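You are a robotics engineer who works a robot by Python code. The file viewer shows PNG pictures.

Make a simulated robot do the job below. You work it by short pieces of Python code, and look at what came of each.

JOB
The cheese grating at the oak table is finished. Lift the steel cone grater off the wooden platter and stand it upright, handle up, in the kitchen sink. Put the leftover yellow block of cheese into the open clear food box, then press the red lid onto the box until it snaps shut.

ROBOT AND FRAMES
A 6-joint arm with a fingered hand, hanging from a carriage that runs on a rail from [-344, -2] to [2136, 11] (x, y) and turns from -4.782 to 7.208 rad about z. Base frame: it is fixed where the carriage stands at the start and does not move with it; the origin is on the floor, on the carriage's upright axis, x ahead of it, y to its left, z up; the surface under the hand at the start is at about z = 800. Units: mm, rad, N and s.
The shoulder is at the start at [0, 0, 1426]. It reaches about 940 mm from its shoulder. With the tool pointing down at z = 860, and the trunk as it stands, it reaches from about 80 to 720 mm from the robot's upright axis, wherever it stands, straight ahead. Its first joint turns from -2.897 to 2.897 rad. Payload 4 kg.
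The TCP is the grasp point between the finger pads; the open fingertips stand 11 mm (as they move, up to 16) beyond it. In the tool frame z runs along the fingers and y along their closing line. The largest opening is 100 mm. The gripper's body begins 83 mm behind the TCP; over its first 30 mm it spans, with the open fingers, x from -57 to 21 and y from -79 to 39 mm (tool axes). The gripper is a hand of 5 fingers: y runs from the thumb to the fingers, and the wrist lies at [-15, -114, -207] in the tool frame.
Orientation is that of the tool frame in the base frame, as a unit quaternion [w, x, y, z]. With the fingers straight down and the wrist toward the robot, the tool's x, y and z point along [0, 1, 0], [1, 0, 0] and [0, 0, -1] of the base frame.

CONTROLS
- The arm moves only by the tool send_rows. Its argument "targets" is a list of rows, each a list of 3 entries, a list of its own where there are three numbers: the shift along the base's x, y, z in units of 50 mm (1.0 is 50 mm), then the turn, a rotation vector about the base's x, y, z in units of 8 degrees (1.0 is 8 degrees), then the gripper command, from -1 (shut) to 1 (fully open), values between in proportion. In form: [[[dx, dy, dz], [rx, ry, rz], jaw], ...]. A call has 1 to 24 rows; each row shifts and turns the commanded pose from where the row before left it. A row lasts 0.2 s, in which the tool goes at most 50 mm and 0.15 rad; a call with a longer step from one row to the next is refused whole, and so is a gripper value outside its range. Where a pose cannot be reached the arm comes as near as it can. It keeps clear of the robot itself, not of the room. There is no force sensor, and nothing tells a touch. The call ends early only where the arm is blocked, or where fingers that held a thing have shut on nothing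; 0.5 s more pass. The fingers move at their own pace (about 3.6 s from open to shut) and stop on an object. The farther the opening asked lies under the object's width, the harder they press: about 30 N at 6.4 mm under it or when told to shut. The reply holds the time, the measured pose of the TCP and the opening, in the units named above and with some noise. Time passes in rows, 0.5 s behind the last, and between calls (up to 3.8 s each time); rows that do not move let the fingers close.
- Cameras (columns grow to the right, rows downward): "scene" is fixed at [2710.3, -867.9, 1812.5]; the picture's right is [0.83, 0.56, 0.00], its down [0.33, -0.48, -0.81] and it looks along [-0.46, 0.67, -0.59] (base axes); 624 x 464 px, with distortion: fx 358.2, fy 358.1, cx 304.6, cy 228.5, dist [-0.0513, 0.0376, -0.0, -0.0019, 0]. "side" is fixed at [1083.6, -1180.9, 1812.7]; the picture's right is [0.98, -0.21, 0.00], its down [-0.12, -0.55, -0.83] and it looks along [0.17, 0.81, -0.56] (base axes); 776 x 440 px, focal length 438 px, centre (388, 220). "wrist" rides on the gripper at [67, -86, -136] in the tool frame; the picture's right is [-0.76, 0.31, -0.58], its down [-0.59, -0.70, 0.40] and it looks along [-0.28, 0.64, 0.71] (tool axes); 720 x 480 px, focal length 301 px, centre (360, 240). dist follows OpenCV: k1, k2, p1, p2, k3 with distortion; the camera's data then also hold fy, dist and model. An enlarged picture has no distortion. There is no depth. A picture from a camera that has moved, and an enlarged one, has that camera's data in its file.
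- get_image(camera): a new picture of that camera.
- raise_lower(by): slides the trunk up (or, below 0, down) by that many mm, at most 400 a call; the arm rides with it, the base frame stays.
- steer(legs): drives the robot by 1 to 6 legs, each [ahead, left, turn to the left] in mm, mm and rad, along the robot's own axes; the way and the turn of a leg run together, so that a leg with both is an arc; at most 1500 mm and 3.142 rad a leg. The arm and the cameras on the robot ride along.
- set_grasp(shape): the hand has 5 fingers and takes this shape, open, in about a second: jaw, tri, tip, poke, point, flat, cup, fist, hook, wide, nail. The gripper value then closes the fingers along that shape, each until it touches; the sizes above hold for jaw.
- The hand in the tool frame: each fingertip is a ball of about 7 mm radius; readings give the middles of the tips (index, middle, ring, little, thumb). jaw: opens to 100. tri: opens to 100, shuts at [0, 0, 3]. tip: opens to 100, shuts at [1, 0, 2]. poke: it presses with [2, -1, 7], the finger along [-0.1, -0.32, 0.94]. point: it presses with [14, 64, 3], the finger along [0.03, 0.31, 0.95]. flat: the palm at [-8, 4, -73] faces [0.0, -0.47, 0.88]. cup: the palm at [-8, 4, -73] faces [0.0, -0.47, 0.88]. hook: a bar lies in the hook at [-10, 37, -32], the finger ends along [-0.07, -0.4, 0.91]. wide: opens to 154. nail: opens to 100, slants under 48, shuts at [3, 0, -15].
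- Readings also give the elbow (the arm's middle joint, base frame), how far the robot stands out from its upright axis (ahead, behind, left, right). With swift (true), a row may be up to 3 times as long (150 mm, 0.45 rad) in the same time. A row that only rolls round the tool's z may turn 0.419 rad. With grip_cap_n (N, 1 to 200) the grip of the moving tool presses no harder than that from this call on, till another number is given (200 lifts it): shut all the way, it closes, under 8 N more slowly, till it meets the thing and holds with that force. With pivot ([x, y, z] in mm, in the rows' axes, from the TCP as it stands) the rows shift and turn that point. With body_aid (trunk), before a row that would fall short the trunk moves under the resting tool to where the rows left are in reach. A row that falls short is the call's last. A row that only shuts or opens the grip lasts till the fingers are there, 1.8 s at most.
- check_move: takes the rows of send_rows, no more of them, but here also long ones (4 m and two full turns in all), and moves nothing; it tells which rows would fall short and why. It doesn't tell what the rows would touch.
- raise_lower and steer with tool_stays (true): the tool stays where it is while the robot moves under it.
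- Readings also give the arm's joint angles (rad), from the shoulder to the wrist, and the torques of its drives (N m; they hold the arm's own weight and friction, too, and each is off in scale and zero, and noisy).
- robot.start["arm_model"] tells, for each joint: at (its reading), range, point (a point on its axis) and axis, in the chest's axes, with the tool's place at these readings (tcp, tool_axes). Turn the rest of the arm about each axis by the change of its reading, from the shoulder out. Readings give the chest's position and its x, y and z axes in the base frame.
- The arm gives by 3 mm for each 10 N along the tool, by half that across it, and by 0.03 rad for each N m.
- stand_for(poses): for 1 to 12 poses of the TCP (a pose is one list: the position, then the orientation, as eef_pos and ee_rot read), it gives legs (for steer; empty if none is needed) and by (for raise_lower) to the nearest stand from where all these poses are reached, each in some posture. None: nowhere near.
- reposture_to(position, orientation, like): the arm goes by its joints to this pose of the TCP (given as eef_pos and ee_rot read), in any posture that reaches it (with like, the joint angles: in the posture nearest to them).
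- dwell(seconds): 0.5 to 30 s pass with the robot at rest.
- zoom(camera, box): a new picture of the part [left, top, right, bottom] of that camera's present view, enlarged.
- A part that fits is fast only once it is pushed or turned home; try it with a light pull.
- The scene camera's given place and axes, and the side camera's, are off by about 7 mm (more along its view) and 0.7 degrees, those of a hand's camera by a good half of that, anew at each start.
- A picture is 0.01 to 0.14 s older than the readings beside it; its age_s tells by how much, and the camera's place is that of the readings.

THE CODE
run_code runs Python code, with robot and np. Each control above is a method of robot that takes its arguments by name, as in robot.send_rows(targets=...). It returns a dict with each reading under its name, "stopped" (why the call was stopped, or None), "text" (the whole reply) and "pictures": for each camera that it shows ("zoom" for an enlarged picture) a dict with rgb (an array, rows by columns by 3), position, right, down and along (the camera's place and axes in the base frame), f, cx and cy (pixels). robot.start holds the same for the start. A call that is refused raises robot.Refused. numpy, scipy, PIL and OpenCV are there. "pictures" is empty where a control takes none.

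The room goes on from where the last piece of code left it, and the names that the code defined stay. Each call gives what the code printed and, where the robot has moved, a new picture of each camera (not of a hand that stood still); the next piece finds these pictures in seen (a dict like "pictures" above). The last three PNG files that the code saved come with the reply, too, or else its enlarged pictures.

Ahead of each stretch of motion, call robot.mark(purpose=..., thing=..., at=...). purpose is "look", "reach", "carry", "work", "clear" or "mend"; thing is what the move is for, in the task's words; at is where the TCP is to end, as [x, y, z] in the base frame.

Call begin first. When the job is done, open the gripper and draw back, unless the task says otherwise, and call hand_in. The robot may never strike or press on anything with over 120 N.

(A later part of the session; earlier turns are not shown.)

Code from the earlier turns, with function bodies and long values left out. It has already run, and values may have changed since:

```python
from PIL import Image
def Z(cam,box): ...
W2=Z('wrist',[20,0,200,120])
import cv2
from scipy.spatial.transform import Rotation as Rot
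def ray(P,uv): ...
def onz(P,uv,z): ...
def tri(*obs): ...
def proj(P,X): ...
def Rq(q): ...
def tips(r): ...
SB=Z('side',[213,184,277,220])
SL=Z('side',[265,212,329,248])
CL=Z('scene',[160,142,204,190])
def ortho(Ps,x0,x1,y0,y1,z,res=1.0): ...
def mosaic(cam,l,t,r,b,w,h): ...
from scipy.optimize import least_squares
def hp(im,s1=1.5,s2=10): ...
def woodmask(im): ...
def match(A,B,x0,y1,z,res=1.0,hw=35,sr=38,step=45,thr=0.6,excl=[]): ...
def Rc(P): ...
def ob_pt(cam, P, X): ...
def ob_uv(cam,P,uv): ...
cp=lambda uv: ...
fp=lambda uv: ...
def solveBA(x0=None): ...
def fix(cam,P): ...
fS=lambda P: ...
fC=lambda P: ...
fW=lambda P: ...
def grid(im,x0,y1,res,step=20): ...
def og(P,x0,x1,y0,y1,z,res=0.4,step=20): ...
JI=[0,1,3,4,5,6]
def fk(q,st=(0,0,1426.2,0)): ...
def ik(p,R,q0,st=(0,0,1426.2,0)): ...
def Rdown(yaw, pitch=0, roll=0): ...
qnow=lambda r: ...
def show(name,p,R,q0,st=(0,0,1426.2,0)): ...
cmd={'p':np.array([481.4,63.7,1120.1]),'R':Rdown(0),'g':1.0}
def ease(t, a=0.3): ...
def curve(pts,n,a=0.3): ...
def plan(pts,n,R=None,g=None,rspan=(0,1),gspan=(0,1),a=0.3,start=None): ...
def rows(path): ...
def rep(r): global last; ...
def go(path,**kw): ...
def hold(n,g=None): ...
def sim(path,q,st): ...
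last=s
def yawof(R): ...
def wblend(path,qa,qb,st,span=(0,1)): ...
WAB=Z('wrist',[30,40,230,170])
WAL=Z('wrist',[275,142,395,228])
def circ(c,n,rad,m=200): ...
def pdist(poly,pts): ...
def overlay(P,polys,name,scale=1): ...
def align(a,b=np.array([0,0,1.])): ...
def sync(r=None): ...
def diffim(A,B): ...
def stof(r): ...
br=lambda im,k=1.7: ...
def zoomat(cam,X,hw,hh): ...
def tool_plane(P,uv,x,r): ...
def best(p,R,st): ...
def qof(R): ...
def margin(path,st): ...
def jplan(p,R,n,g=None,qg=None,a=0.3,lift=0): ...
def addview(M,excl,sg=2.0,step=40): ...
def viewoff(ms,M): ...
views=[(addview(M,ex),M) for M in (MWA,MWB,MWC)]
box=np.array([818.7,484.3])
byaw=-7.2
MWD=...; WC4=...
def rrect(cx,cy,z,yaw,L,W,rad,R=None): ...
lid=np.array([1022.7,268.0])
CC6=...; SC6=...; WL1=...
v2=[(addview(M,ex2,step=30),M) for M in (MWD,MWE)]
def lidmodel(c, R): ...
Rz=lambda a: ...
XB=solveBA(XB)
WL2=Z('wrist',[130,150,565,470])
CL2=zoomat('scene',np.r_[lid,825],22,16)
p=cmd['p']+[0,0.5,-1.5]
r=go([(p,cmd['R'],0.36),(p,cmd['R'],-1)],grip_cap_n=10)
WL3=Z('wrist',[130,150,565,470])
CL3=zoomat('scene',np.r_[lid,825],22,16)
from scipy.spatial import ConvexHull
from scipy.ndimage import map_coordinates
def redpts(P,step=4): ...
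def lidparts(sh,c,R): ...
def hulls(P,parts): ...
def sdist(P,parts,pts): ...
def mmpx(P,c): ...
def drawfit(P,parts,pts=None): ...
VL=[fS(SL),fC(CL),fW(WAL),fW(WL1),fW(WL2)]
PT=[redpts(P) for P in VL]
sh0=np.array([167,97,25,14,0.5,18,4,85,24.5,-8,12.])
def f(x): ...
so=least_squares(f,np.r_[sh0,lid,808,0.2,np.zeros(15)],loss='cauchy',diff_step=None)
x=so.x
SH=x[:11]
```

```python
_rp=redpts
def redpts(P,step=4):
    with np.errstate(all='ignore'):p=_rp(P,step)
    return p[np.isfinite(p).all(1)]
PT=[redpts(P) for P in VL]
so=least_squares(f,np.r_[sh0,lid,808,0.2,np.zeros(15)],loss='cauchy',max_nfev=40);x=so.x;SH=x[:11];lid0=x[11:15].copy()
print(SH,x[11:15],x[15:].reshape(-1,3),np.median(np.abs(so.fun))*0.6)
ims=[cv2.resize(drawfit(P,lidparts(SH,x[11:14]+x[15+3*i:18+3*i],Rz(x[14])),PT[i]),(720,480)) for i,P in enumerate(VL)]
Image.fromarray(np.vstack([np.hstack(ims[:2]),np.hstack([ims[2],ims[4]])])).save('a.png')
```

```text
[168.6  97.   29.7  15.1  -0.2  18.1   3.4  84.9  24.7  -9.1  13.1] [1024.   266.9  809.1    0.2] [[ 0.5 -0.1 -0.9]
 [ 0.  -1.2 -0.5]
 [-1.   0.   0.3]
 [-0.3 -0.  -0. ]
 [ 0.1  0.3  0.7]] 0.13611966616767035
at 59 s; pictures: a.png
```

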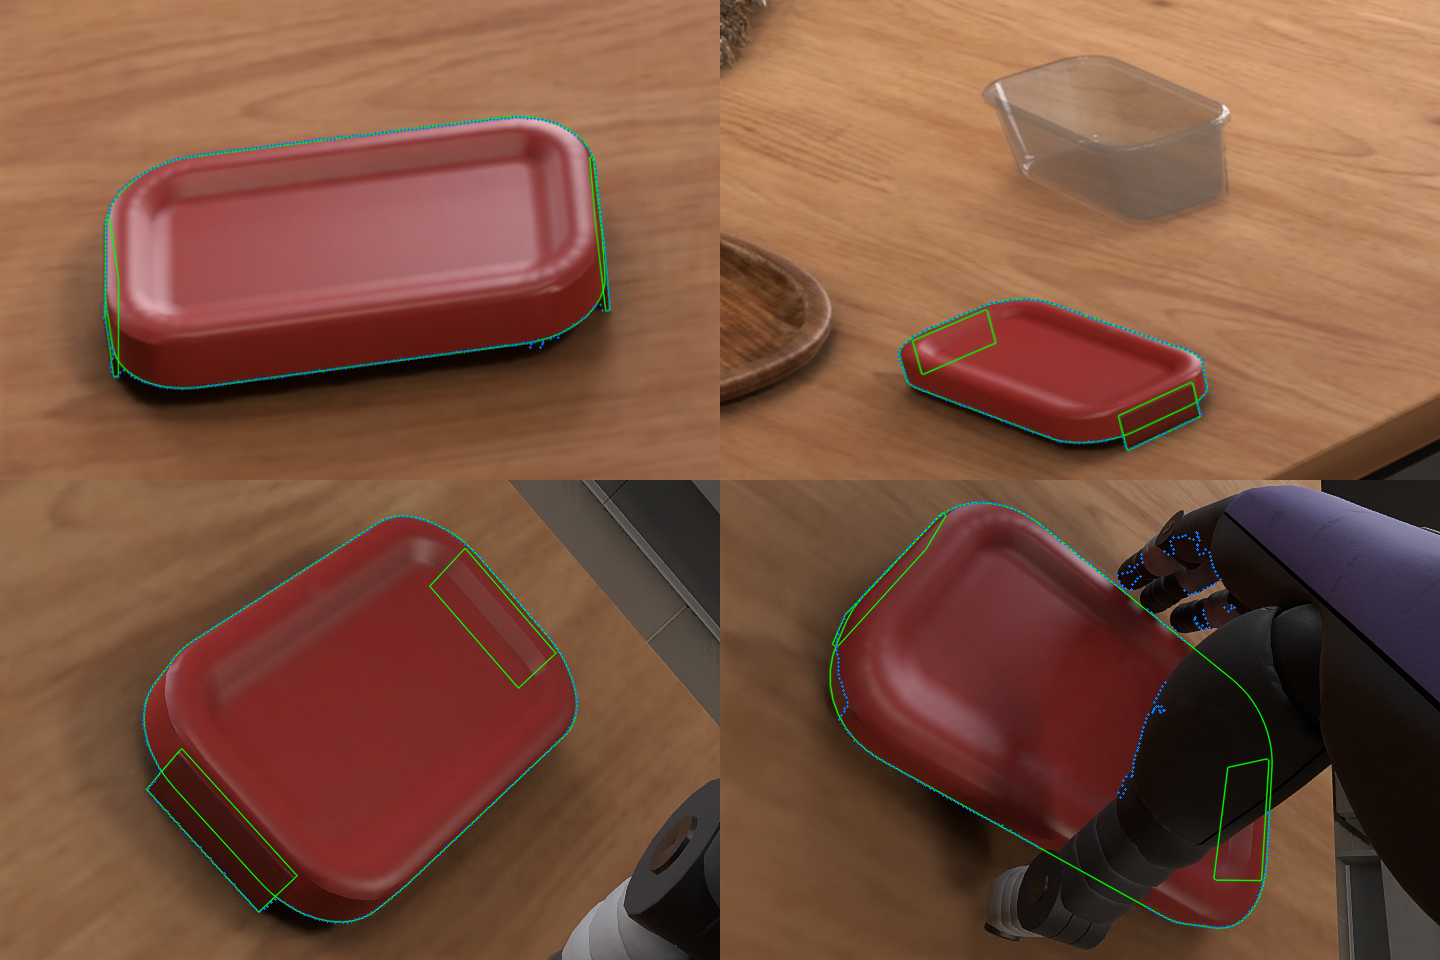

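```python
def repose(P,Q):
    P=dict(P)
    for k in('position','right','down','along'):P[k]=Q[k]
    return P
def rimparts(b):
    cx,cy,z,yaw,L,W,rad,h=b
    return [np.vstack([rrect(cx,cy,z,yaw,L-1.5,W-1.5,rad-0.75),rrect(cx,cy,z-0.8,yaw,L,W,rad),rrect(cx,cy,z-h,yaw,L,W,rad)])]
def edgepts(P,parts,rng_mm=2.0,step=6):
    uv,h=hulls(P,parts)[0];poly=uv[np.r_[h.vertices,h.vertices[0]]];Ls=np.r_[0,np.cumsum(np.linalg.norm(np.diff(poly,axis=0),axis=1))]
    im=cv2.GaussianBlur(P['rgb'].astype(np.float32),(0,0),1.2);F=(im[...,2]+5)/(im[...,0]+5)
    k=rng_mm/mmpx(P,parts[0].mean(0));out=[];H,W=F.shape
    at=lambda s_:np.array([np.interp(s_%Ls[-1],Ls,poly[:,i]) for i in(0,1)])
    for s_ in np.arange(0,Ls[-1],step):
        p=at(s_);t=at(s_+2)-at(s_-2);t/=np.linalg.norm(t);n=np.array([t[1],-t[0]])
        if not(8<p[0]<W-8 and 8<p[1]<H-8):continue
        ss=np.arange(-k,k,0.25);v=0
        for o in(-2,0,2):
            q=p-0.5+o*t+ss[:,None]*n;v=v+map_coordinates(F,[q[:,1],q[:,0]],order=1)/3
        if v[-1]>0.58:continue
        g=-np.diff(np.minimum(v,v[-1]+0.14));g=np.convolve(g,np.ones(7),'same');i=g.argmax()
        if g[i]>0.02 and 3<i<len(g)-4:out.append(p+(ss[i]+0.125)*n)
    return np.array(out)
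VB=[fS(SB),repose(SC6,fS(SB)),fC(CL),repose(CC6,fC(CL)),fW(WAB),fW(W2),repose(WC4,fW(MWD[0]))]
b=np.array([*box,859.5,byaw,160.5,91,26,5.]);b0=b.copy();off=np.zeros(21)
for rng in (3,1.8):
    PB=[edgepts(P,rimparts(b+np.r_[off[3*i:3*i+3],np.zeros(5)]),rng) for i,P in enumerate(VB)]
    def f(x):
        r_=list((x[4:8]-b0[4:])/3)+list(x[8:]/0.4)
        for i,(P,pts) in enumerate(zip(VB,PB)):
            bb=x[:8]+np.r_[x[8+3*i:11+3*i],np.zeros(5)];r_+=list(sdist(P,rimparts(bb),pts)*mmpx(P,bb[:3])/0.5)
        return np.array(r_)
    so=least_squares(f,np.r_[b,off],loss='cauchy',max_nfev=30);b=so.x[:8];off=so.x[8:]
print(b.round(2).tolist(),off.reshape(-1,3),np.median(np.abs(so.fun))*0.5,[len(p) for p in PB]);BX=b.copy();BOFF=off.reshape(-1,3).copy()
ims=[cv2.resize(drawfit(P,rimparts(b+np.r_[off[3*i:3*i+3],np.zeros(5)]),PB[i]),(720,480)) for i,P in enumerate(VB)]
Image.fromarray(np.vstack([np.hstack([ims[1],ims[3]]),np.hstack([ims[4],ims[6]])])).save('a.png')
def fitlid(Vs,c0,R0,name='b.png',so_=0.4):
    PTs=[redpts(P) for P in Vs];x=np.zeros(6+3*len(Vs))
    for sc in (3,1.2,0.5):
        def f(x):
            R=Rot.from_rotvec(x[3:6],degrees=True).as_matrix()@R0;r_=list(x[6:]/so_)
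            for i,(P,pts) in enumerate(zip(Vs,PTs)):
                c=c0+x[:3]+x[6+3*i:9+3*i];d=sdist(P,lidparts(SH,c,R),pts)*mmpx(P,c)/sc
                r_+=list(np.sign(d)*np.sqrt(np.log1p(d*d)))
            return np.array(r_)
        so=least_squares(f,x,max_nfev=25,diff_step=None);x=so.x
    R=Rot.from_rotvec(x[3:6],degrees=True).as_matrix()@R0;c=c0+x[:3]
    print('lid',c,'xyz deg',Rot.from_matrix(R).as_euler('xyz',degrees=True).round(2).tolist(),'offs',x[6:].reshape(-1,3).round(1).tolist(),'med',round(np.median(np.abs(so.fun))*0.5,2))
    Image.fromarray(np.hstack([cv2.resize(drawfit(P,lidparts(SH,c+x[6+3*i:9+3*i],R),PTs[i]),(660,440)) for i,P in enumerate(Vs)])).save(name)
    return c,R,x[6:].reshape(-1,3)
cl,Rl,_=fitlid([fW(WL3),CL3],lid0[:3]+[0,-3,0],Rz(0.2))
```

```text
[820.53, 484.45, 858.96, -7.53, 161.57, 90.25, 26.09, 4.82] [[-0.5  0.1  0.1]
 [-0.9 -0.   0.1]
 [ 0.1 -0.  -0.3]
 [ 0.1 -0.  -0.1]
 [-0.1  1.5 -0.2]
 [ 0.2 -0.   1.1]
 [ 0.7 -0.1  1.7]] 0.12726076183607654 [120, 124, 42, 98, 104, 21, 84]
lid [1024.2  262.7  809.2] xyz deg [0.1, 0.01, -0.01] offs [[-0.0, 0.6, 0.6], [0.0, -0.6, -0.6]] med 0.25
at 59 s; pictures: a.png, b.png
```

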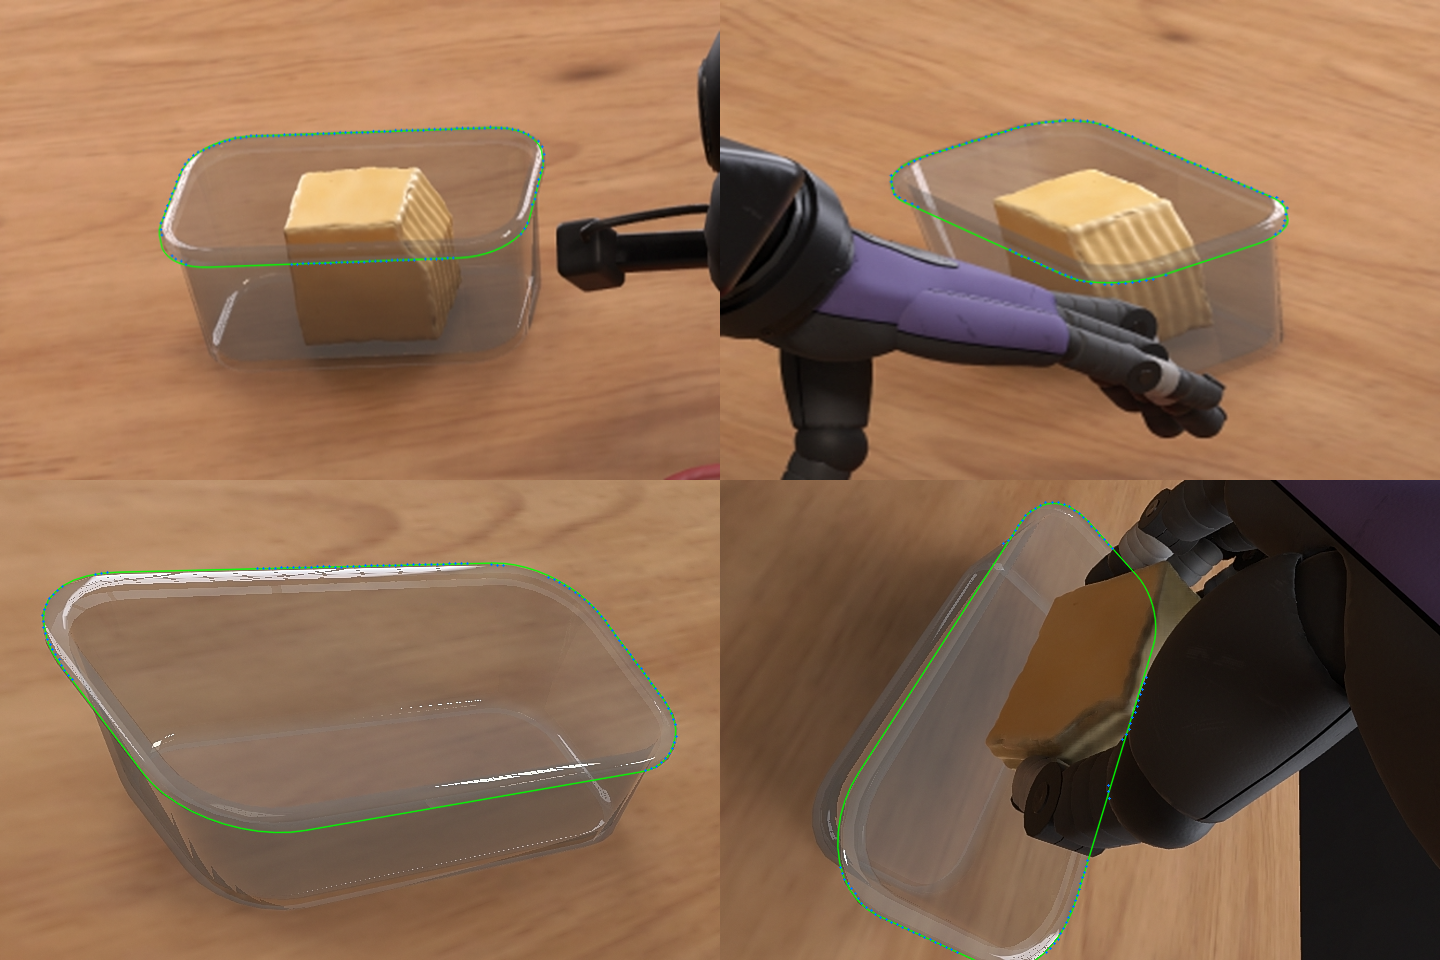

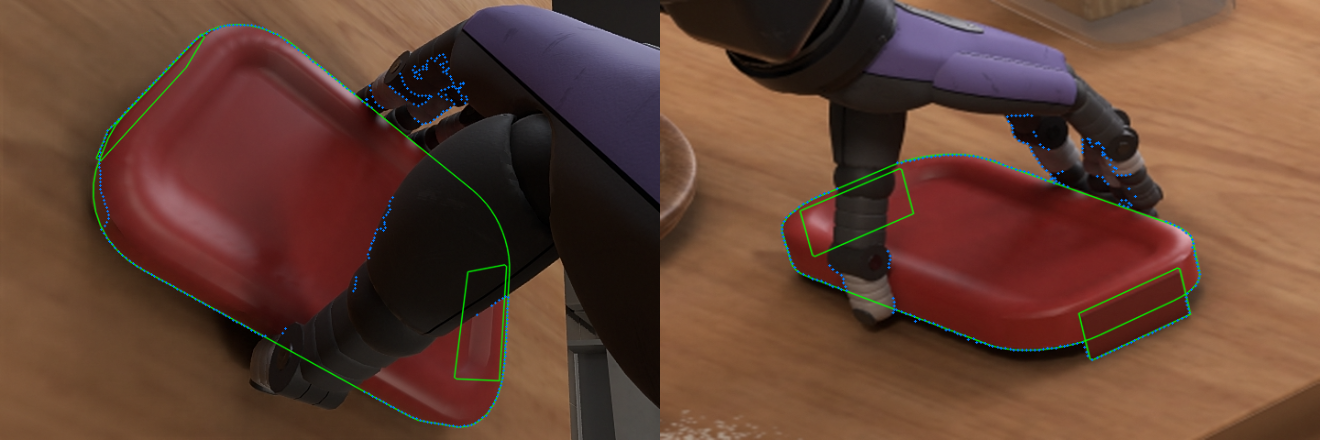

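```python
def target(cl,Rl,zskirt,r=None,dxy=(0,0)):
    r=r or last;D=Rz(BX[3])@Rl.T
    return np.r_[BX[:2]+dxy,zskirt]+D@(np.array(r['eef_pos'])-cl),D@Rq(r['ee_rot'])
pT,RT=target(cl,Rl,884);print(pT,yawof(RT))
pa=plan([cmd['p']+[0,0,105],[pT[0],pT[1],922],pT],16,R=RT,a=0.28)
print(max(np.linalg.norm(x[0]) for x in rows(pa)));sim(pa,qnow(last),stof(last))
c=robot.check_move(targets=rows(pa+[(pT-[0,0,45],RT,-1)]))['text'];print(c)
if c.startswith('every'):
    robot.mark(purpose='carry',thing='red lid',at=[float(pT[0]),float(pT[1]),856])
    r=go(pa);rL3=r
    def look3():
        return [fW(Z('wrist',[130,150,565,480])),zoomat('side',np.r_[BX[:2],850],42,26),zoomat('scene',np.r_[BX[:2],850],24,18)]
    V=look3();cl,Rl,_=fitlid(V,np.r_[BX[:2],884],Rz(BX[3]))
    Image.fromarray(np.hstack([V[1]['rgb'],V[2]['rgb'][:440]])).save('a.png')
```

```text
[816.9 491.  892. ] 82.70518211424074
0.6400342613009238
0 [1019.   268.1  820.1] [0.93, -0.58, 2.06, 0.24, -0.84, 0.04] err 0.0 elbow [1102.9 -159.9 1094. ] w [1036.5   76.2 1033.9]
1 [1018.5  268.7  830.8] [0.91, -0.58, 2.09, 0.28, -0.87, 0.03] err 0.0 elbow [1106.7 -159.9 1094.6] w [1034.8   76.4 1042.2]
2 [1016.3  271.1  848.3] [0.85, -0.58, 2.14, 0.35, -0.92, 0.0] err 0.0 elbow [1114.8 -156.1 1094. ] w [1029.9   78.6 1055.5]
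3 [1009.5  278.6  871.1] [0.75, -0.55, 2.2, 0.53, -1.0, -0.07] err 0.0 elbow [1127.5 -140.1 1089.1] w [1016.8   86.2 1072.3]
4 [995.3 294.3 893.7] [0.6, -0.46, 2.23, 0.85, -1.07, -0.25] err 0.0 elbow [1131.2 -103.  1076.2] w [ 987.9  104.4 1090. ]
5 [976.4 315.1 908.7] [0.5, -0.33, 2.22, 1.18, -1.12, -0.51] err 0.0 elbow [1110.   -58.6 1061.7] w [ 950.1  131.7 1105.8]
6 [955.6 338.  917.1] [0.47, -0.19, 2.17, 1.38, -1.12, -0.7] err 0.0 elbow [1079.5  -20.6 1053.9] w [ 916.7  161.4 1118. ]
7 [934.3 361.5 921. ] [0.46, -0.09, 2.09, 1.47, -1.12, -0.77] err 0.1 elbow [1052.9    9.  1052.3] w [ 890.   188.1 1124. ]
8 [912.8 385.2 921.7] [0.46, -0.0, 2.0, 1.47, -1.11, -0.75] err 0.4 elbow [1031.4   32.5 1054.2] w [ 867.6  211.3 1124.5]
9 [891.4 408.9 921.2] [0.46, 0.08, 1.9, 1.44, -1.1, -0.71] err 0.0 elbow [1011.3   54.2 1058.3] w [ 846.1  233.6 1123.6]
10 [869.9 432.6 919.6] [0.46, 0.15, 1.79, 1.38, -1.09, -0.63] err 0.0 elbow [ 993.6   73.4 1064.1] w [ 826.8  254.4 1120.6]
11 [849.1 455.6 916.2] [0.46, 0.22, 1.68, 1.31, -1.08, -0.54] err 0.0 elbow [ 977.7   91.  1071. ] w [ 809.6  274.  1115.9]
12 [832.7 473.7 911. ] [0.46, 0.27, 1.58, 1.23, -1.06, -0.44] err 0.0 elbow [ 966.2  104.  1077.2] w [ 797.4  288.9 1109.9]
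13 [821.8 485.7 903.7] [0.46, 0.3, 1.51, 1.15, -1.05, -0.35] err 0.0 elbow [ 959.7  112.  1081.3] w [ 790.7  298.4 1102.6]
14 [817.3 490.6 895.5] [0.47, 0.3, 1.46, 1.1, -1.03, -0.29] err 0.0 elbow [ 958.3  114.2 1082.4] w [ 789.6  301.7 1094.7]
15 [816.9 491.  892. ] [0.47, 0.3, 1.45, 1.08, -1.02, -0.27] err 0.0 elbow [ 958.9  113.8 1082.1] w [ 790.3  301.6 1091.4]
every row is in reach
fingertips at the last pose, as now bent (base frame): [[819.0, 544.0, 846.0], [835.0, 539.0, 843.0], [852.0, 539.0, 846.0], [867.0, 530.0, 863.0], [811.0, 433.0, 843.0]]
t 62.7 stopped None pos [816.7, 491.2, 891.4] w 95.7 dpos [-0.2  0.2 -0.6] drot [0.0, 0.38, 0.19]
 q [0.471, 0.291, 0.0, 1.468, 1.072, -1.028, -0.264] tq [0.25, 19.67, -0.45, 7.48, -0.5, 1.18, 0.08] base [1059.6, 6.7, 2.775] chest [1056.5, 5.1, 1425.4]
 tips [[6.4, 52.5, 1.0], [-11.5, 49.6, 4.5], [-26.9, 51.4, 0.7], [-42.8, 44.5, -17.0], [-0.1, -57.9, 3.6]]
lid [822.4 483.2 883.9] xyz deg [-0.6, -2.23, -7.54] offs [[-0.5, 0.6, 1.3], [0.4, -0.2, -0.5], [0.1, -0.4, -0.8]] med 0.21
at 63 s; pictures: scene, wrist, side, b.png, a.png
```

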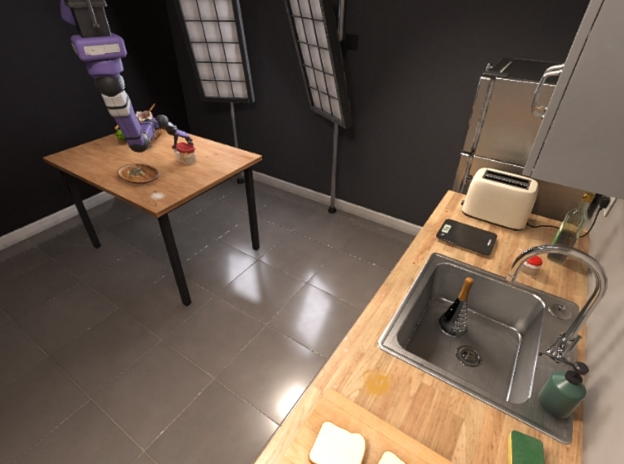

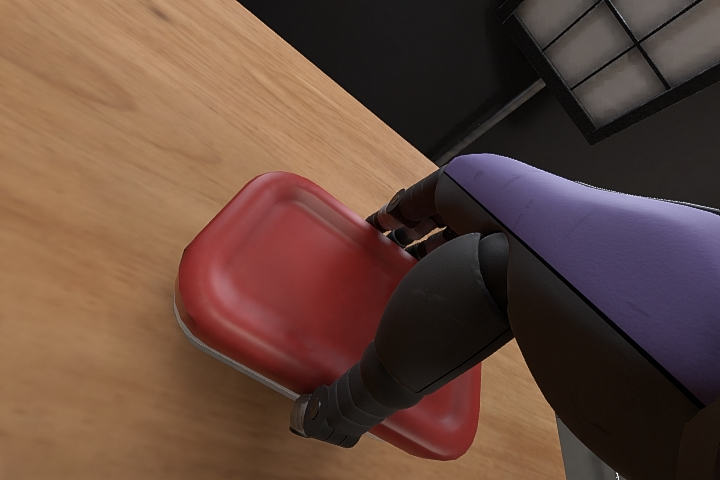

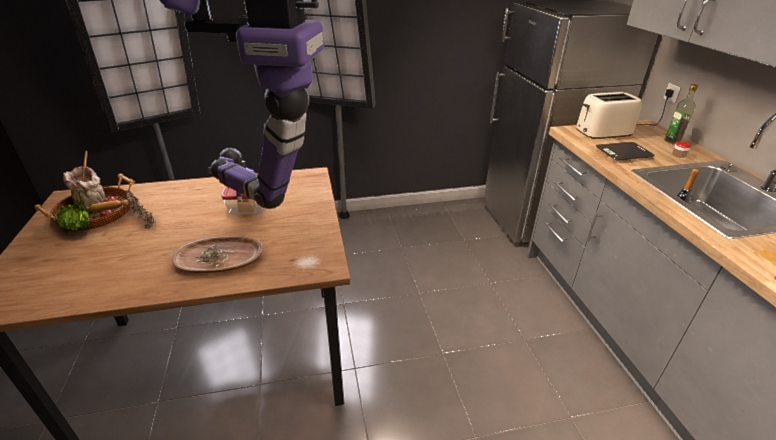

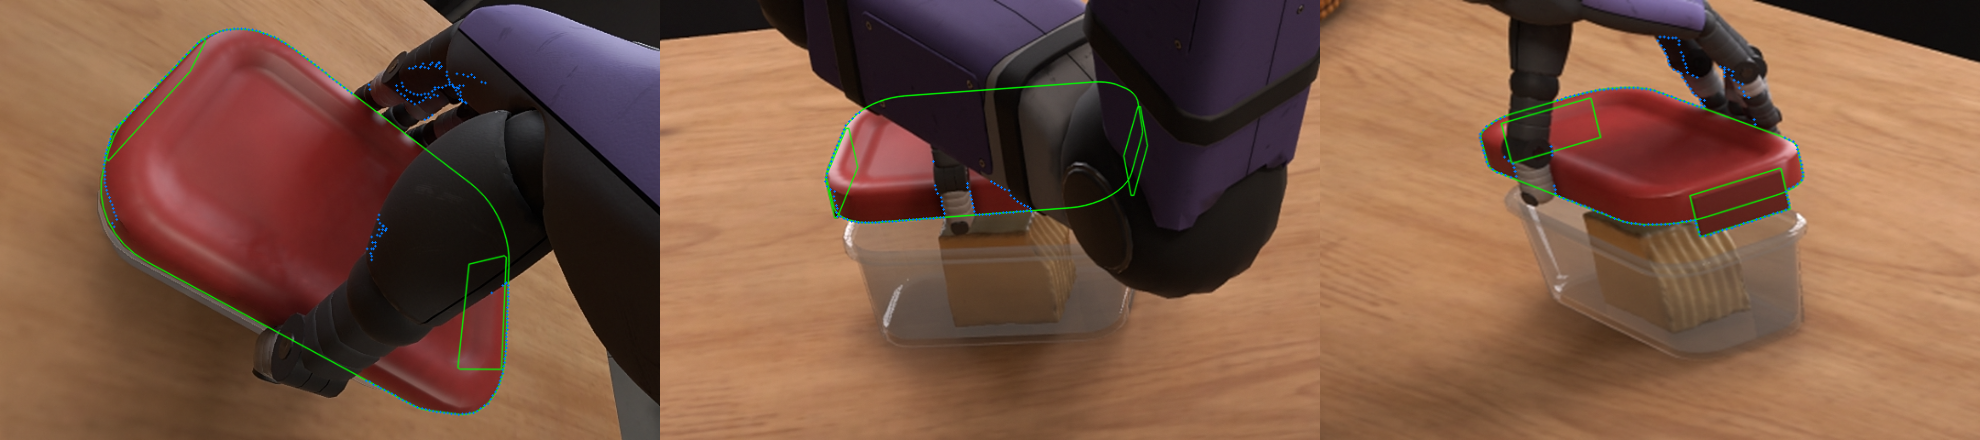

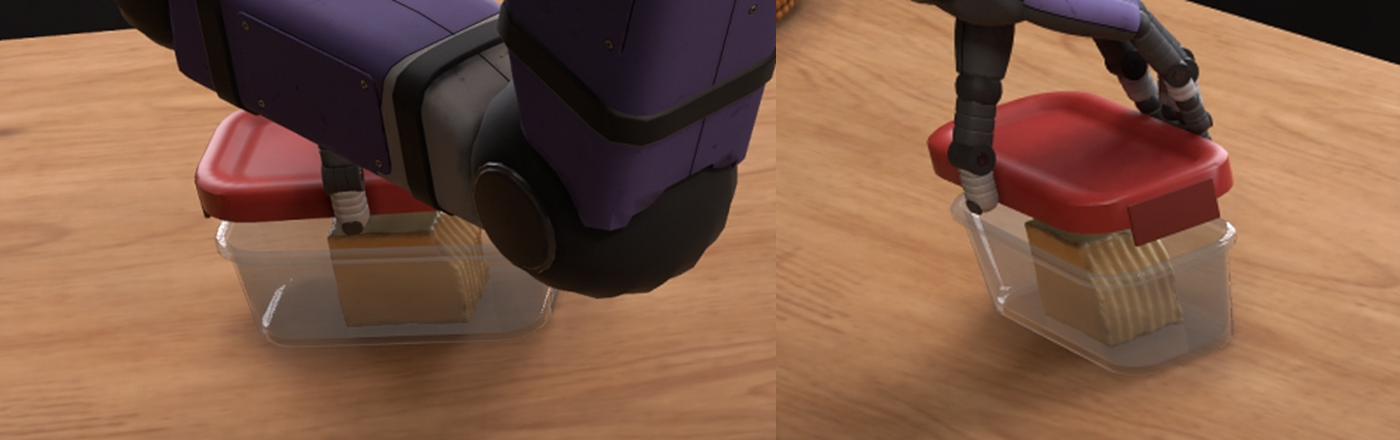

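```python
pT,RT=target(cl,Rl,871,dxy=(-0.5,-0.3))
dp=pT-np.array(last['eef_pos']);dR=RT@Rq(last['ee_rot']).T
r=go(plan([cmd['p']+dp],4,R=dR@cmd['R']))
V=look3();cl,Rl,_=fitlid(V,np.r_[BX[:2],871],Rz(BX[3]))
fitlid(V[1:],np.r_[BX[:2],871],Rz(BX[3]),'c.png')
Image.fromarray(np.hstack([V[1]['rgb'],V[2]['rgb'][:440]])).save('a.png')
```

```text
t 64.0 stopped None pos [816.0, 491.5, 878.7] w 96.2 dpos [ 1.2 -0.4 -0.7] drot [0.14, -0.1, 0.05]
 q [0.49, 0.257, 0.0, 1.464, 0.948, -1.002, -0.134] tq [0.31, 20.82, -0.35, 7.54, -0.42, 1.33, 0.1] base [1059.6, 6.7, 2.775] chest [1056.5, 5.0, 1425.3]
 tips [[6.4, 52.5, 1.0], [-11.5, 49.6, 4.5], [-28.4, 50.5, 1.6], [-42.8, 44.5, -17.0], [-0.1, -57.9, 3.6]]
lid [820.8 485.5 870.1] xyz deg [0.07, 0.2, -7.81] offs [[-0.7, 0.8, 0.7], [1.1, 0.0, -0.4], [-0.3, -0.8, -0.3]] med 0.21
lid [822.5 483.2 870.9] xyz deg [0.04, 0.19, -7.89] offs [[-0.0, 0.0, 0.1], [0.0, -0.0, -0.1]] med 0.16
at 64 s; pictures: scene, wrist, side, b.png, c.png, a.png
```

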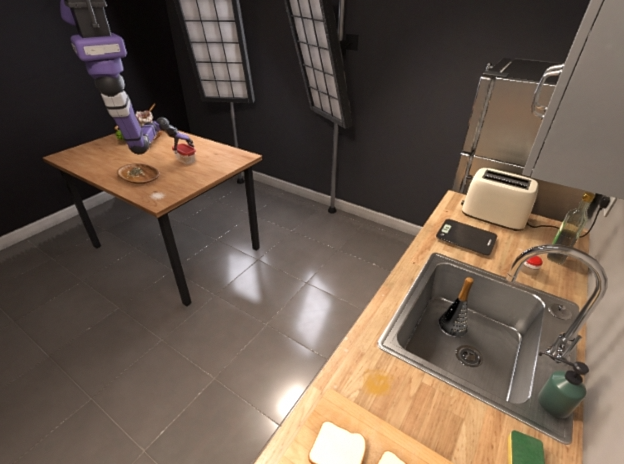

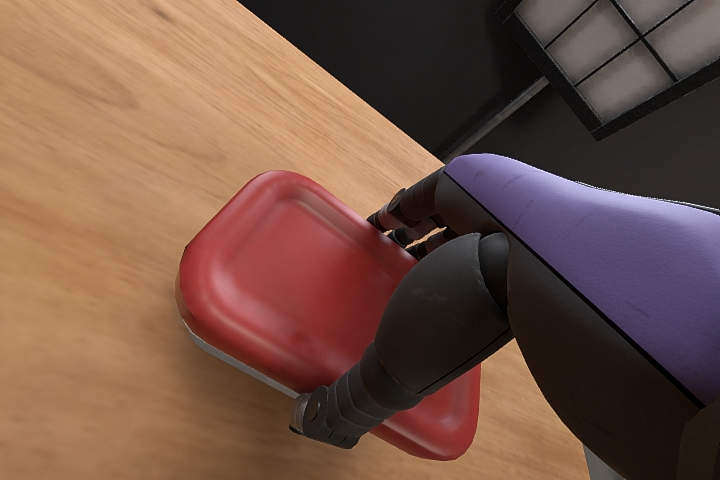

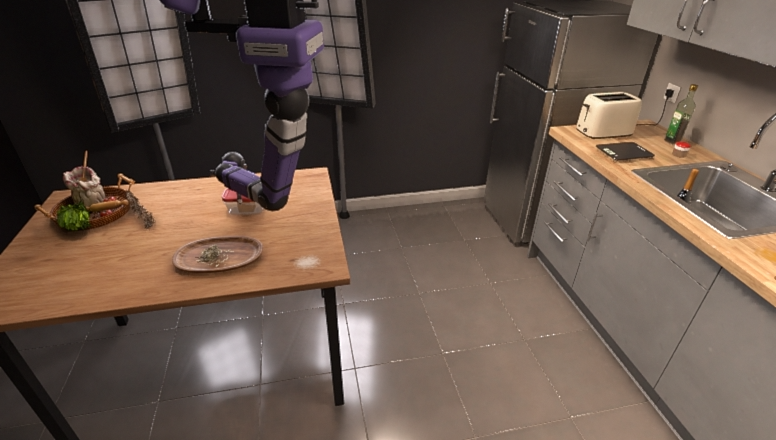

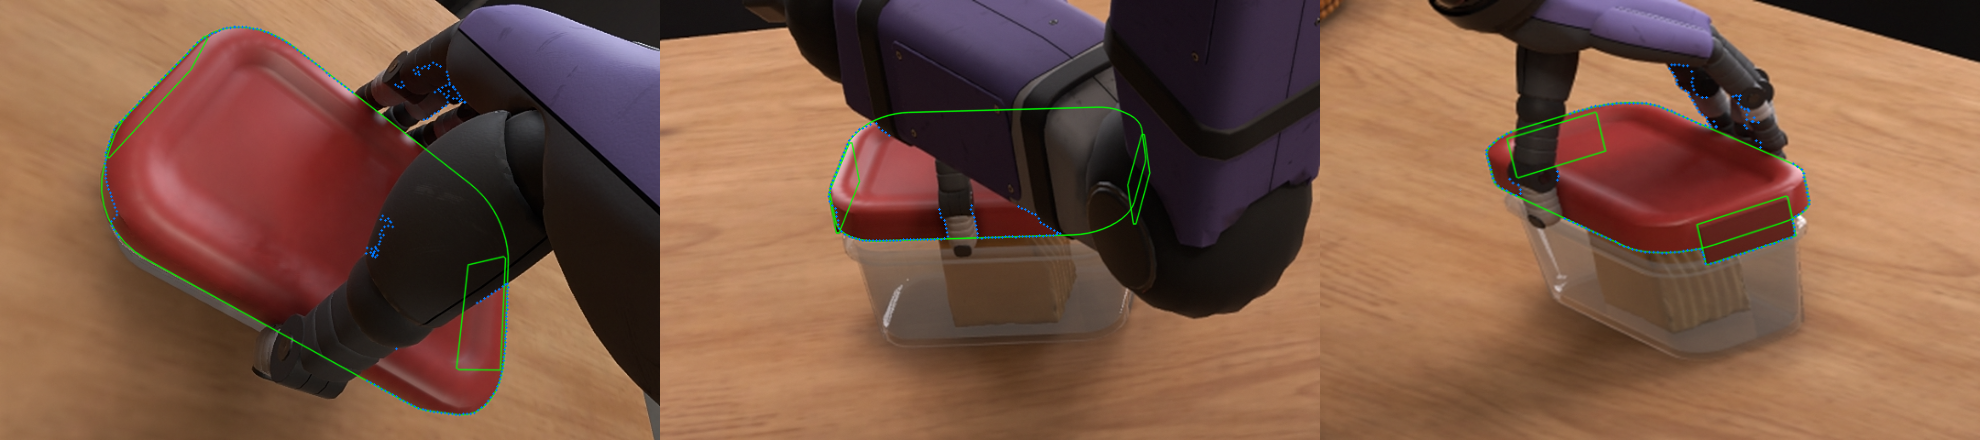

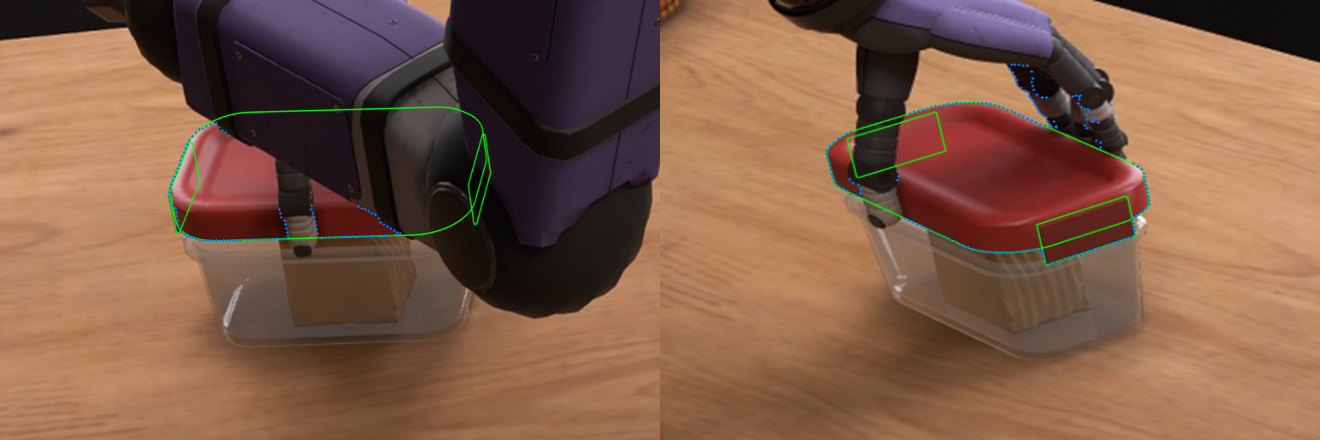

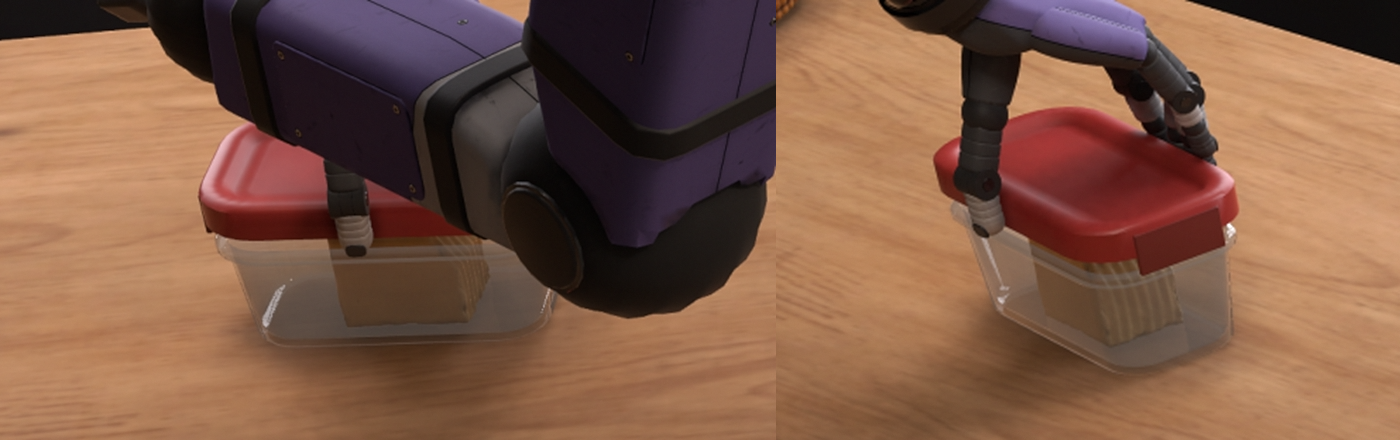

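```python
r=go(plan([cmd['p']+[-1.6,0.2,-3],cmd['p']+[-1.4,0.2,-21]],6,R=Rz(0.25)@cmd['R'],rspan=(0,0.3)))
V=look3();cl,Rl,_=fitlid(V,np.r_[BX[:2],850],Rz(BX[3]))
Image.fromarray(np.hstack([V[1]['rgb'],V[2]['rgb'][:440]])).save('a.png')
```

```text
t 65.5 stopped None pos [813.8, 493.7, 862.1] w 96.3 dpos [0.4 1.6 3.7] drot [-0.09, -0.08, -0.08]
 q [0.497, 0.255, 0.0, 1.408, 0.873, -0.97, -0.052] tq [0.12, 15.64, -0.69, 4.52, -0.28, 0.44, -0.03] base [1059.6, 6.7, 2.775] chest [1056.4, 5.2, 1425.4]
 tips [[6.4, 52.5, 1.0], [-10.6, 49.0, 4.0], [-28.1, 50.7, -0.2], [-42.5, 46.3, -17.0], [0.7, -59.0, 2.1]]
lid [818.8 485.8 858. ] xyz deg [-4.68, -2.09, -7.63] offs [[-1.1, 0.3, 1.2], [1.0, -0.0, -0.4], [0.2, -0.3, -0.7]] med 0.25
at 66 s; pictures: scene, wrist, side, b.png, a.png
```

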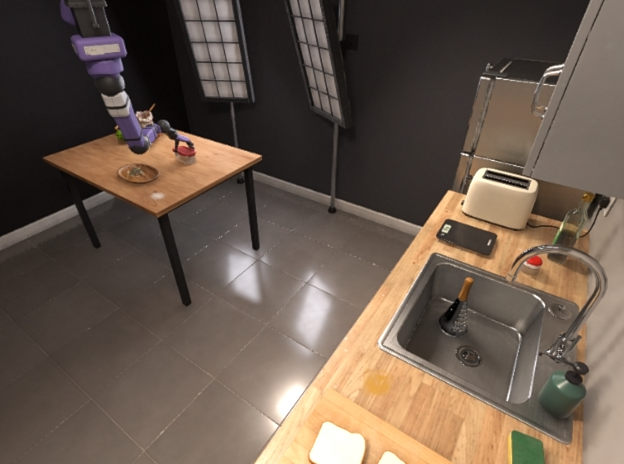

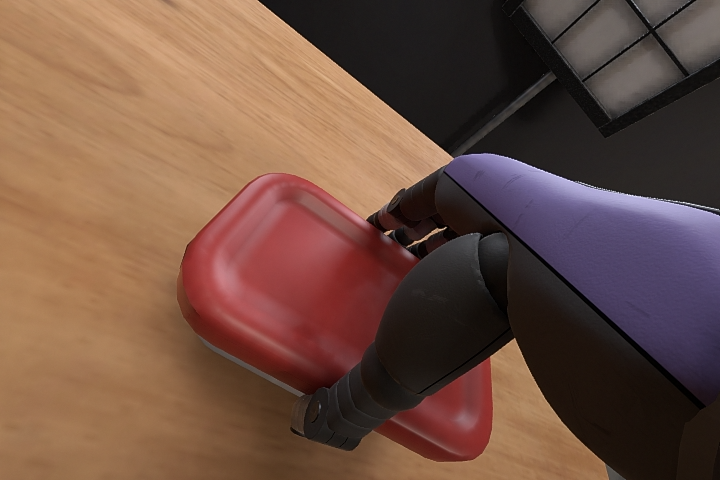

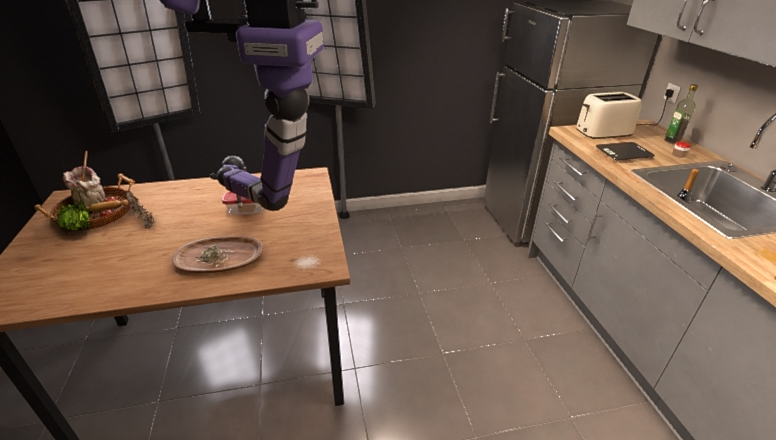

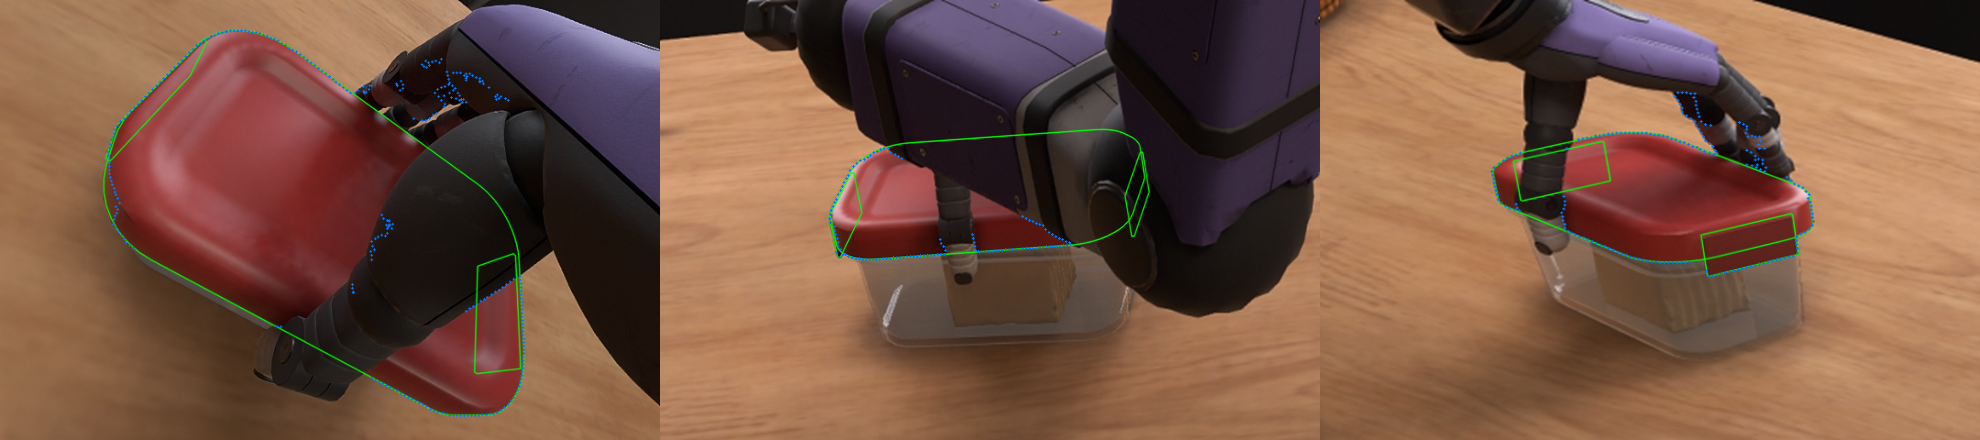

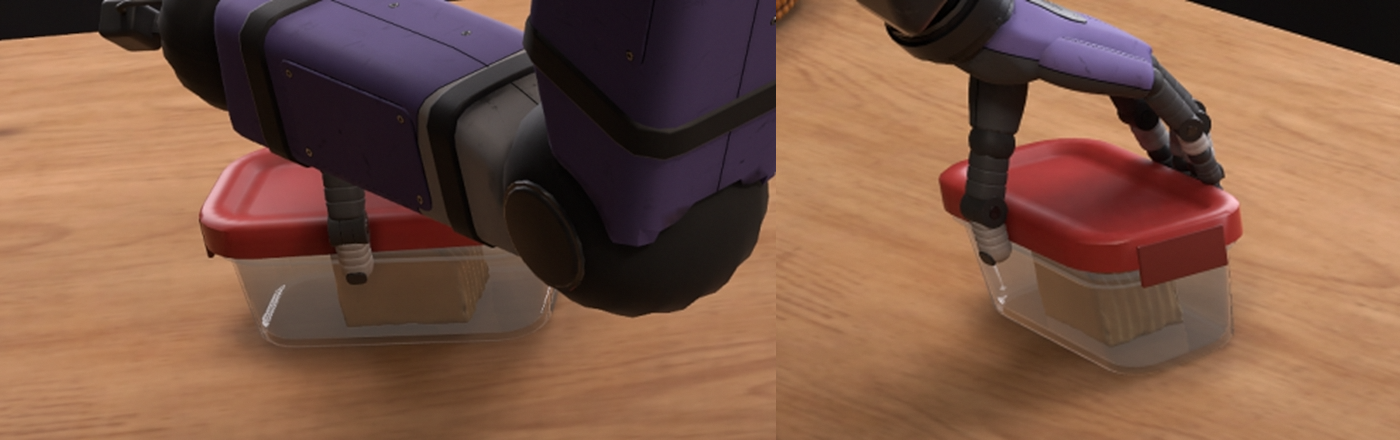

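```python
A=zoomat('scene',np.r_[BX[:2],850],14,10);B=zoomat('side',np.r_[BX[0]-20,BX[1]-40,850],22,13)
W=fW(Z('wrist',[160,280,370,430]))
Image.fromarray(np.hstack([A['rgb'][:440],B['rgb']])).save('a.png');Image.fromarray(br(W['rgb'],1.5)).resize((1440,960),Image.BICUBIC).save('c.png')
fitlid(V[1:],cl,Rl,'b.png')
def avgtq(n=12):
    rs=[robot.get_image(camera='side') for _ in range(n)]
    return np.array([x['joint torques'] for x in rs])[:,JI],rs
tq,rs=avgtq();print(tq.mean(0).round(3).tolist(),tq.std(0).round(3).tolist(),rs[-1]['time_s'],rs[-1]['eef_pos'],rs[0]['eef_pos'])
Rbx=Rz(BX[3]);print((tips(last)-BX[:3])@Rbx,(tips(last)-cl)@Rl,(cl-BX[:3])@Rbx)
```

```text
lid [820.1 484.7 857.9] xyz deg [-4.77, -2.08, -7.61] offs [[0.0, 0.1, 0.1], [-0.0, -0.1, -0.1]] med 0.19
Traceback (most recent call last):
  File "code50", line 9, in <module>
    tq,rs=avgtq();print(tq.mean(0).round(3).tolist(),tq.std(0).round(3).tolist(),rs[-1]['time_s'],rs[-1]['eef_pos'],rs[0]['eef_pos'])
          ~~~~~^^
  File "code50", line 8, in avgtq
    return np.array([x['joint torques'] for x in rs])[:,JI],rs
                     ~^^^^^^^^^^^^^^^^^
KeyError: 'joint torques'
at 66 s; pictures: a.png, c.png, b.png
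```

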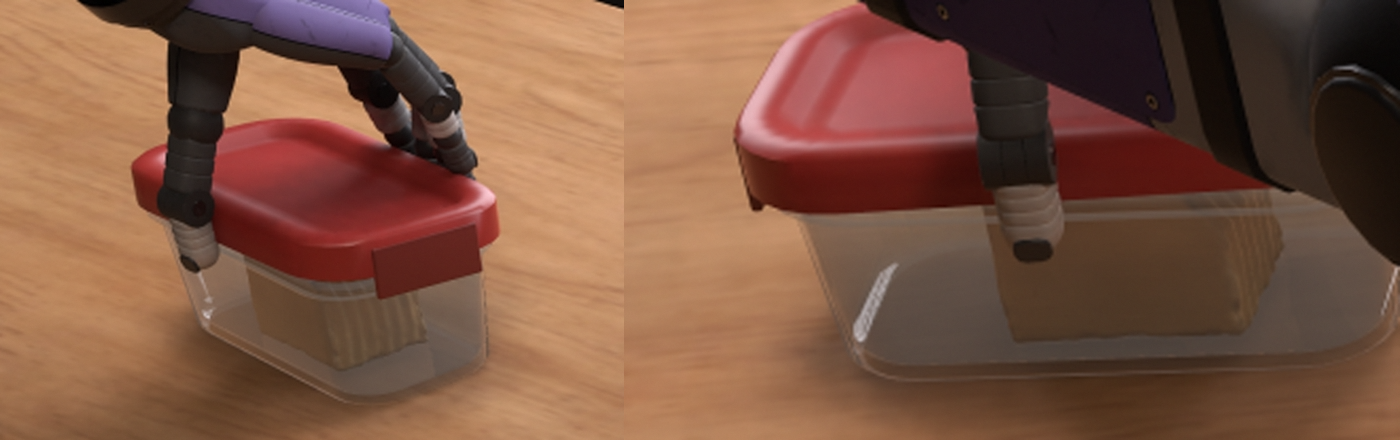

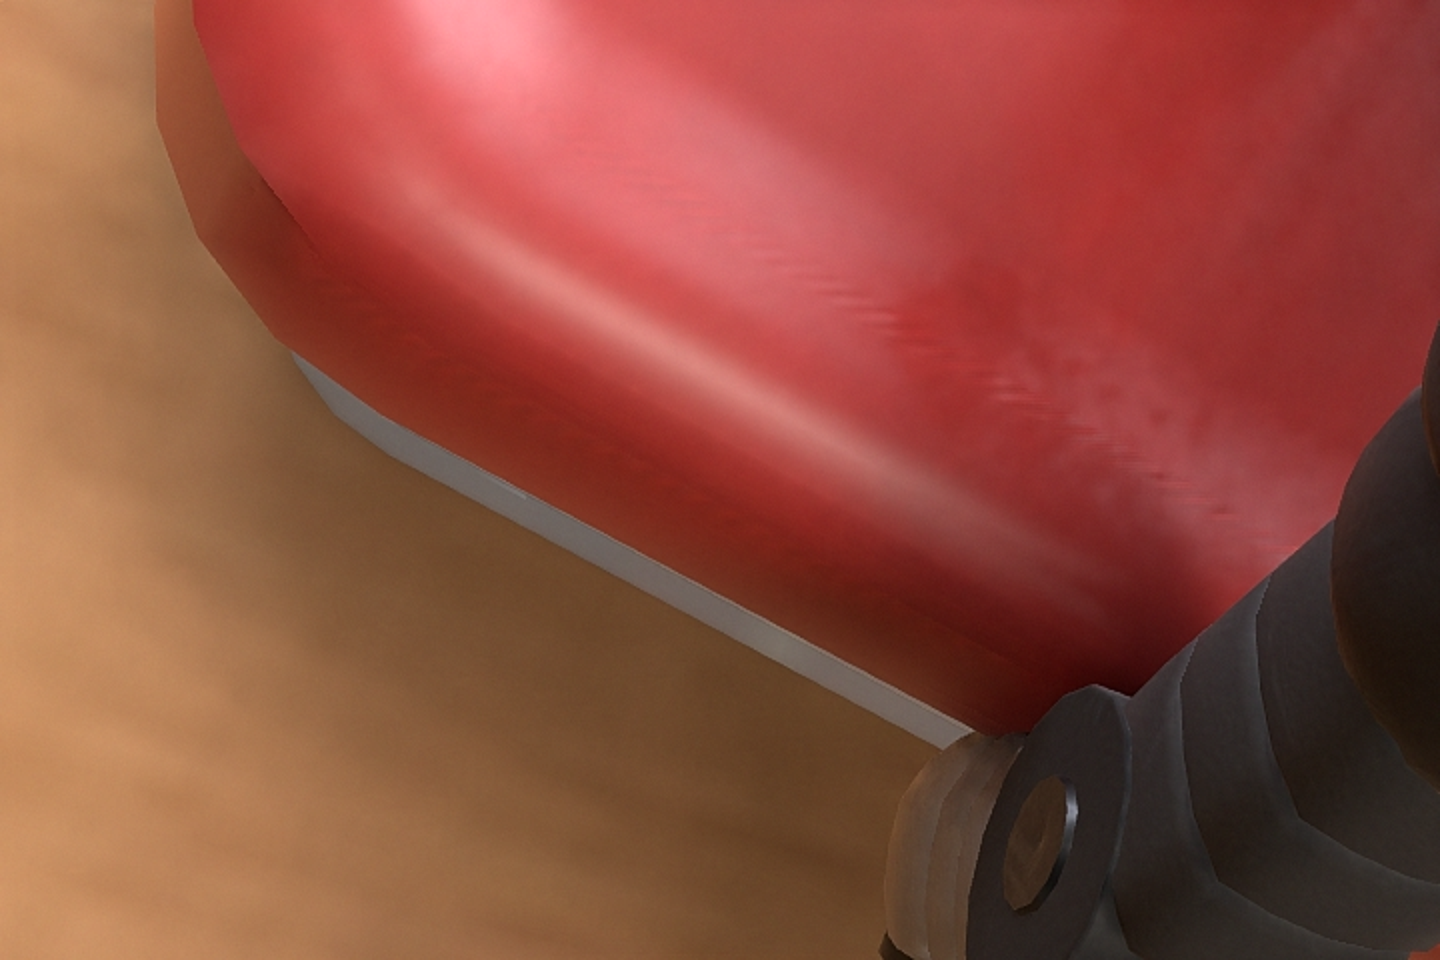

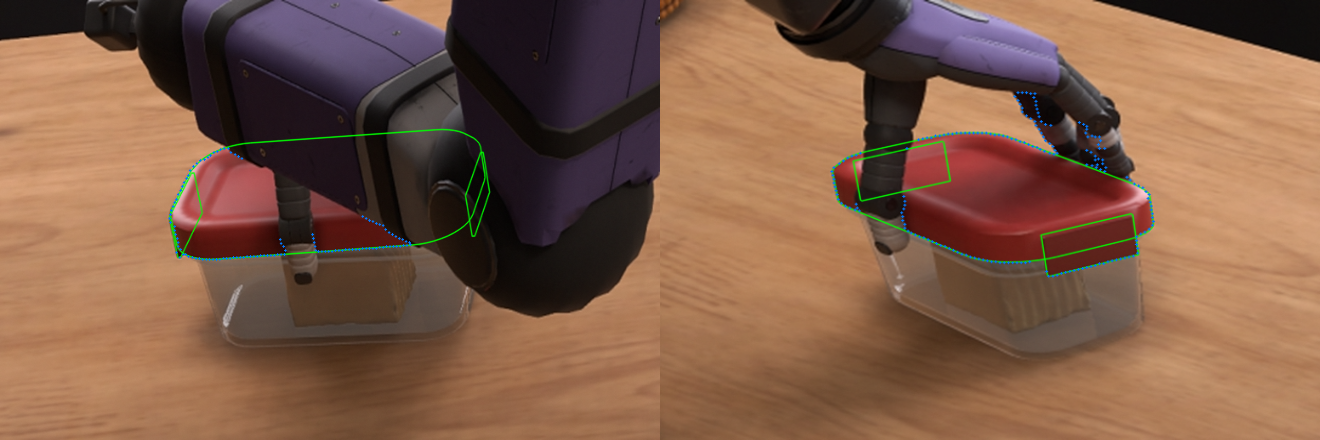

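```python
robot.mark(purpose='clear',thing='red lid',at=(cmd['p']+[0,0,4]).tolist())
p=cmd['p']+[0,0,3.5]
r=go([(p,cmd['R'],0.3),(p,cmd['R'],0.55)])
V=look3();cl,Rl,_=fitlid(V,np.r_[BX[:2],853],Rz(BX[3]))
fitlid(V[1:],cl,Rl,'c.png')
Image.fromarray(np.hstack([V[1]['rgb'],V[2]['rgb'][:440]])).save('a.png')
```

```text
t 67.0 stopped None pos [814.7, 492.3, 861.0] w 119.3 dpos [ 1.3  0.2 -0.9] drot [0.25, -0.1, -0.2]
 q [0.497, 0.251, 0.0, 1.408, 0.869, -0.965, -0.049] tq [0.06, 19.63, -0.37, 7.46, -0.23, 1.23, 0.07] base [1059.6, 6.7, 2.775] chest [1056.5, 5.0, 1425.3]
 tips [[6.8, 65.5, -6.5], [-11.5, 65.7, -1.6], [-27.4, 67.5, -5.0], [-43.2, 61.9, -27.0], [0.2, -68.6, -1.5]]
lid [819.5 485.7 857.5] xyz deg [-6.91, -3.16, -7.63] offs [[-0.4, 1.2, 1.7], [0.7, -0.3, -0.8], [-0.2, -0.9, -0.9]] med 0.22
lid [820.6 483.9 857.4] xyz deg [-7.05, -3.14, -7.62] offs [[0.0, 0.1, 0.1], [-0.0, -0.1, -0.1]] med 0.16
at 67 s; pictures: scene, wrist, side, b.png, c.png, a.png
```

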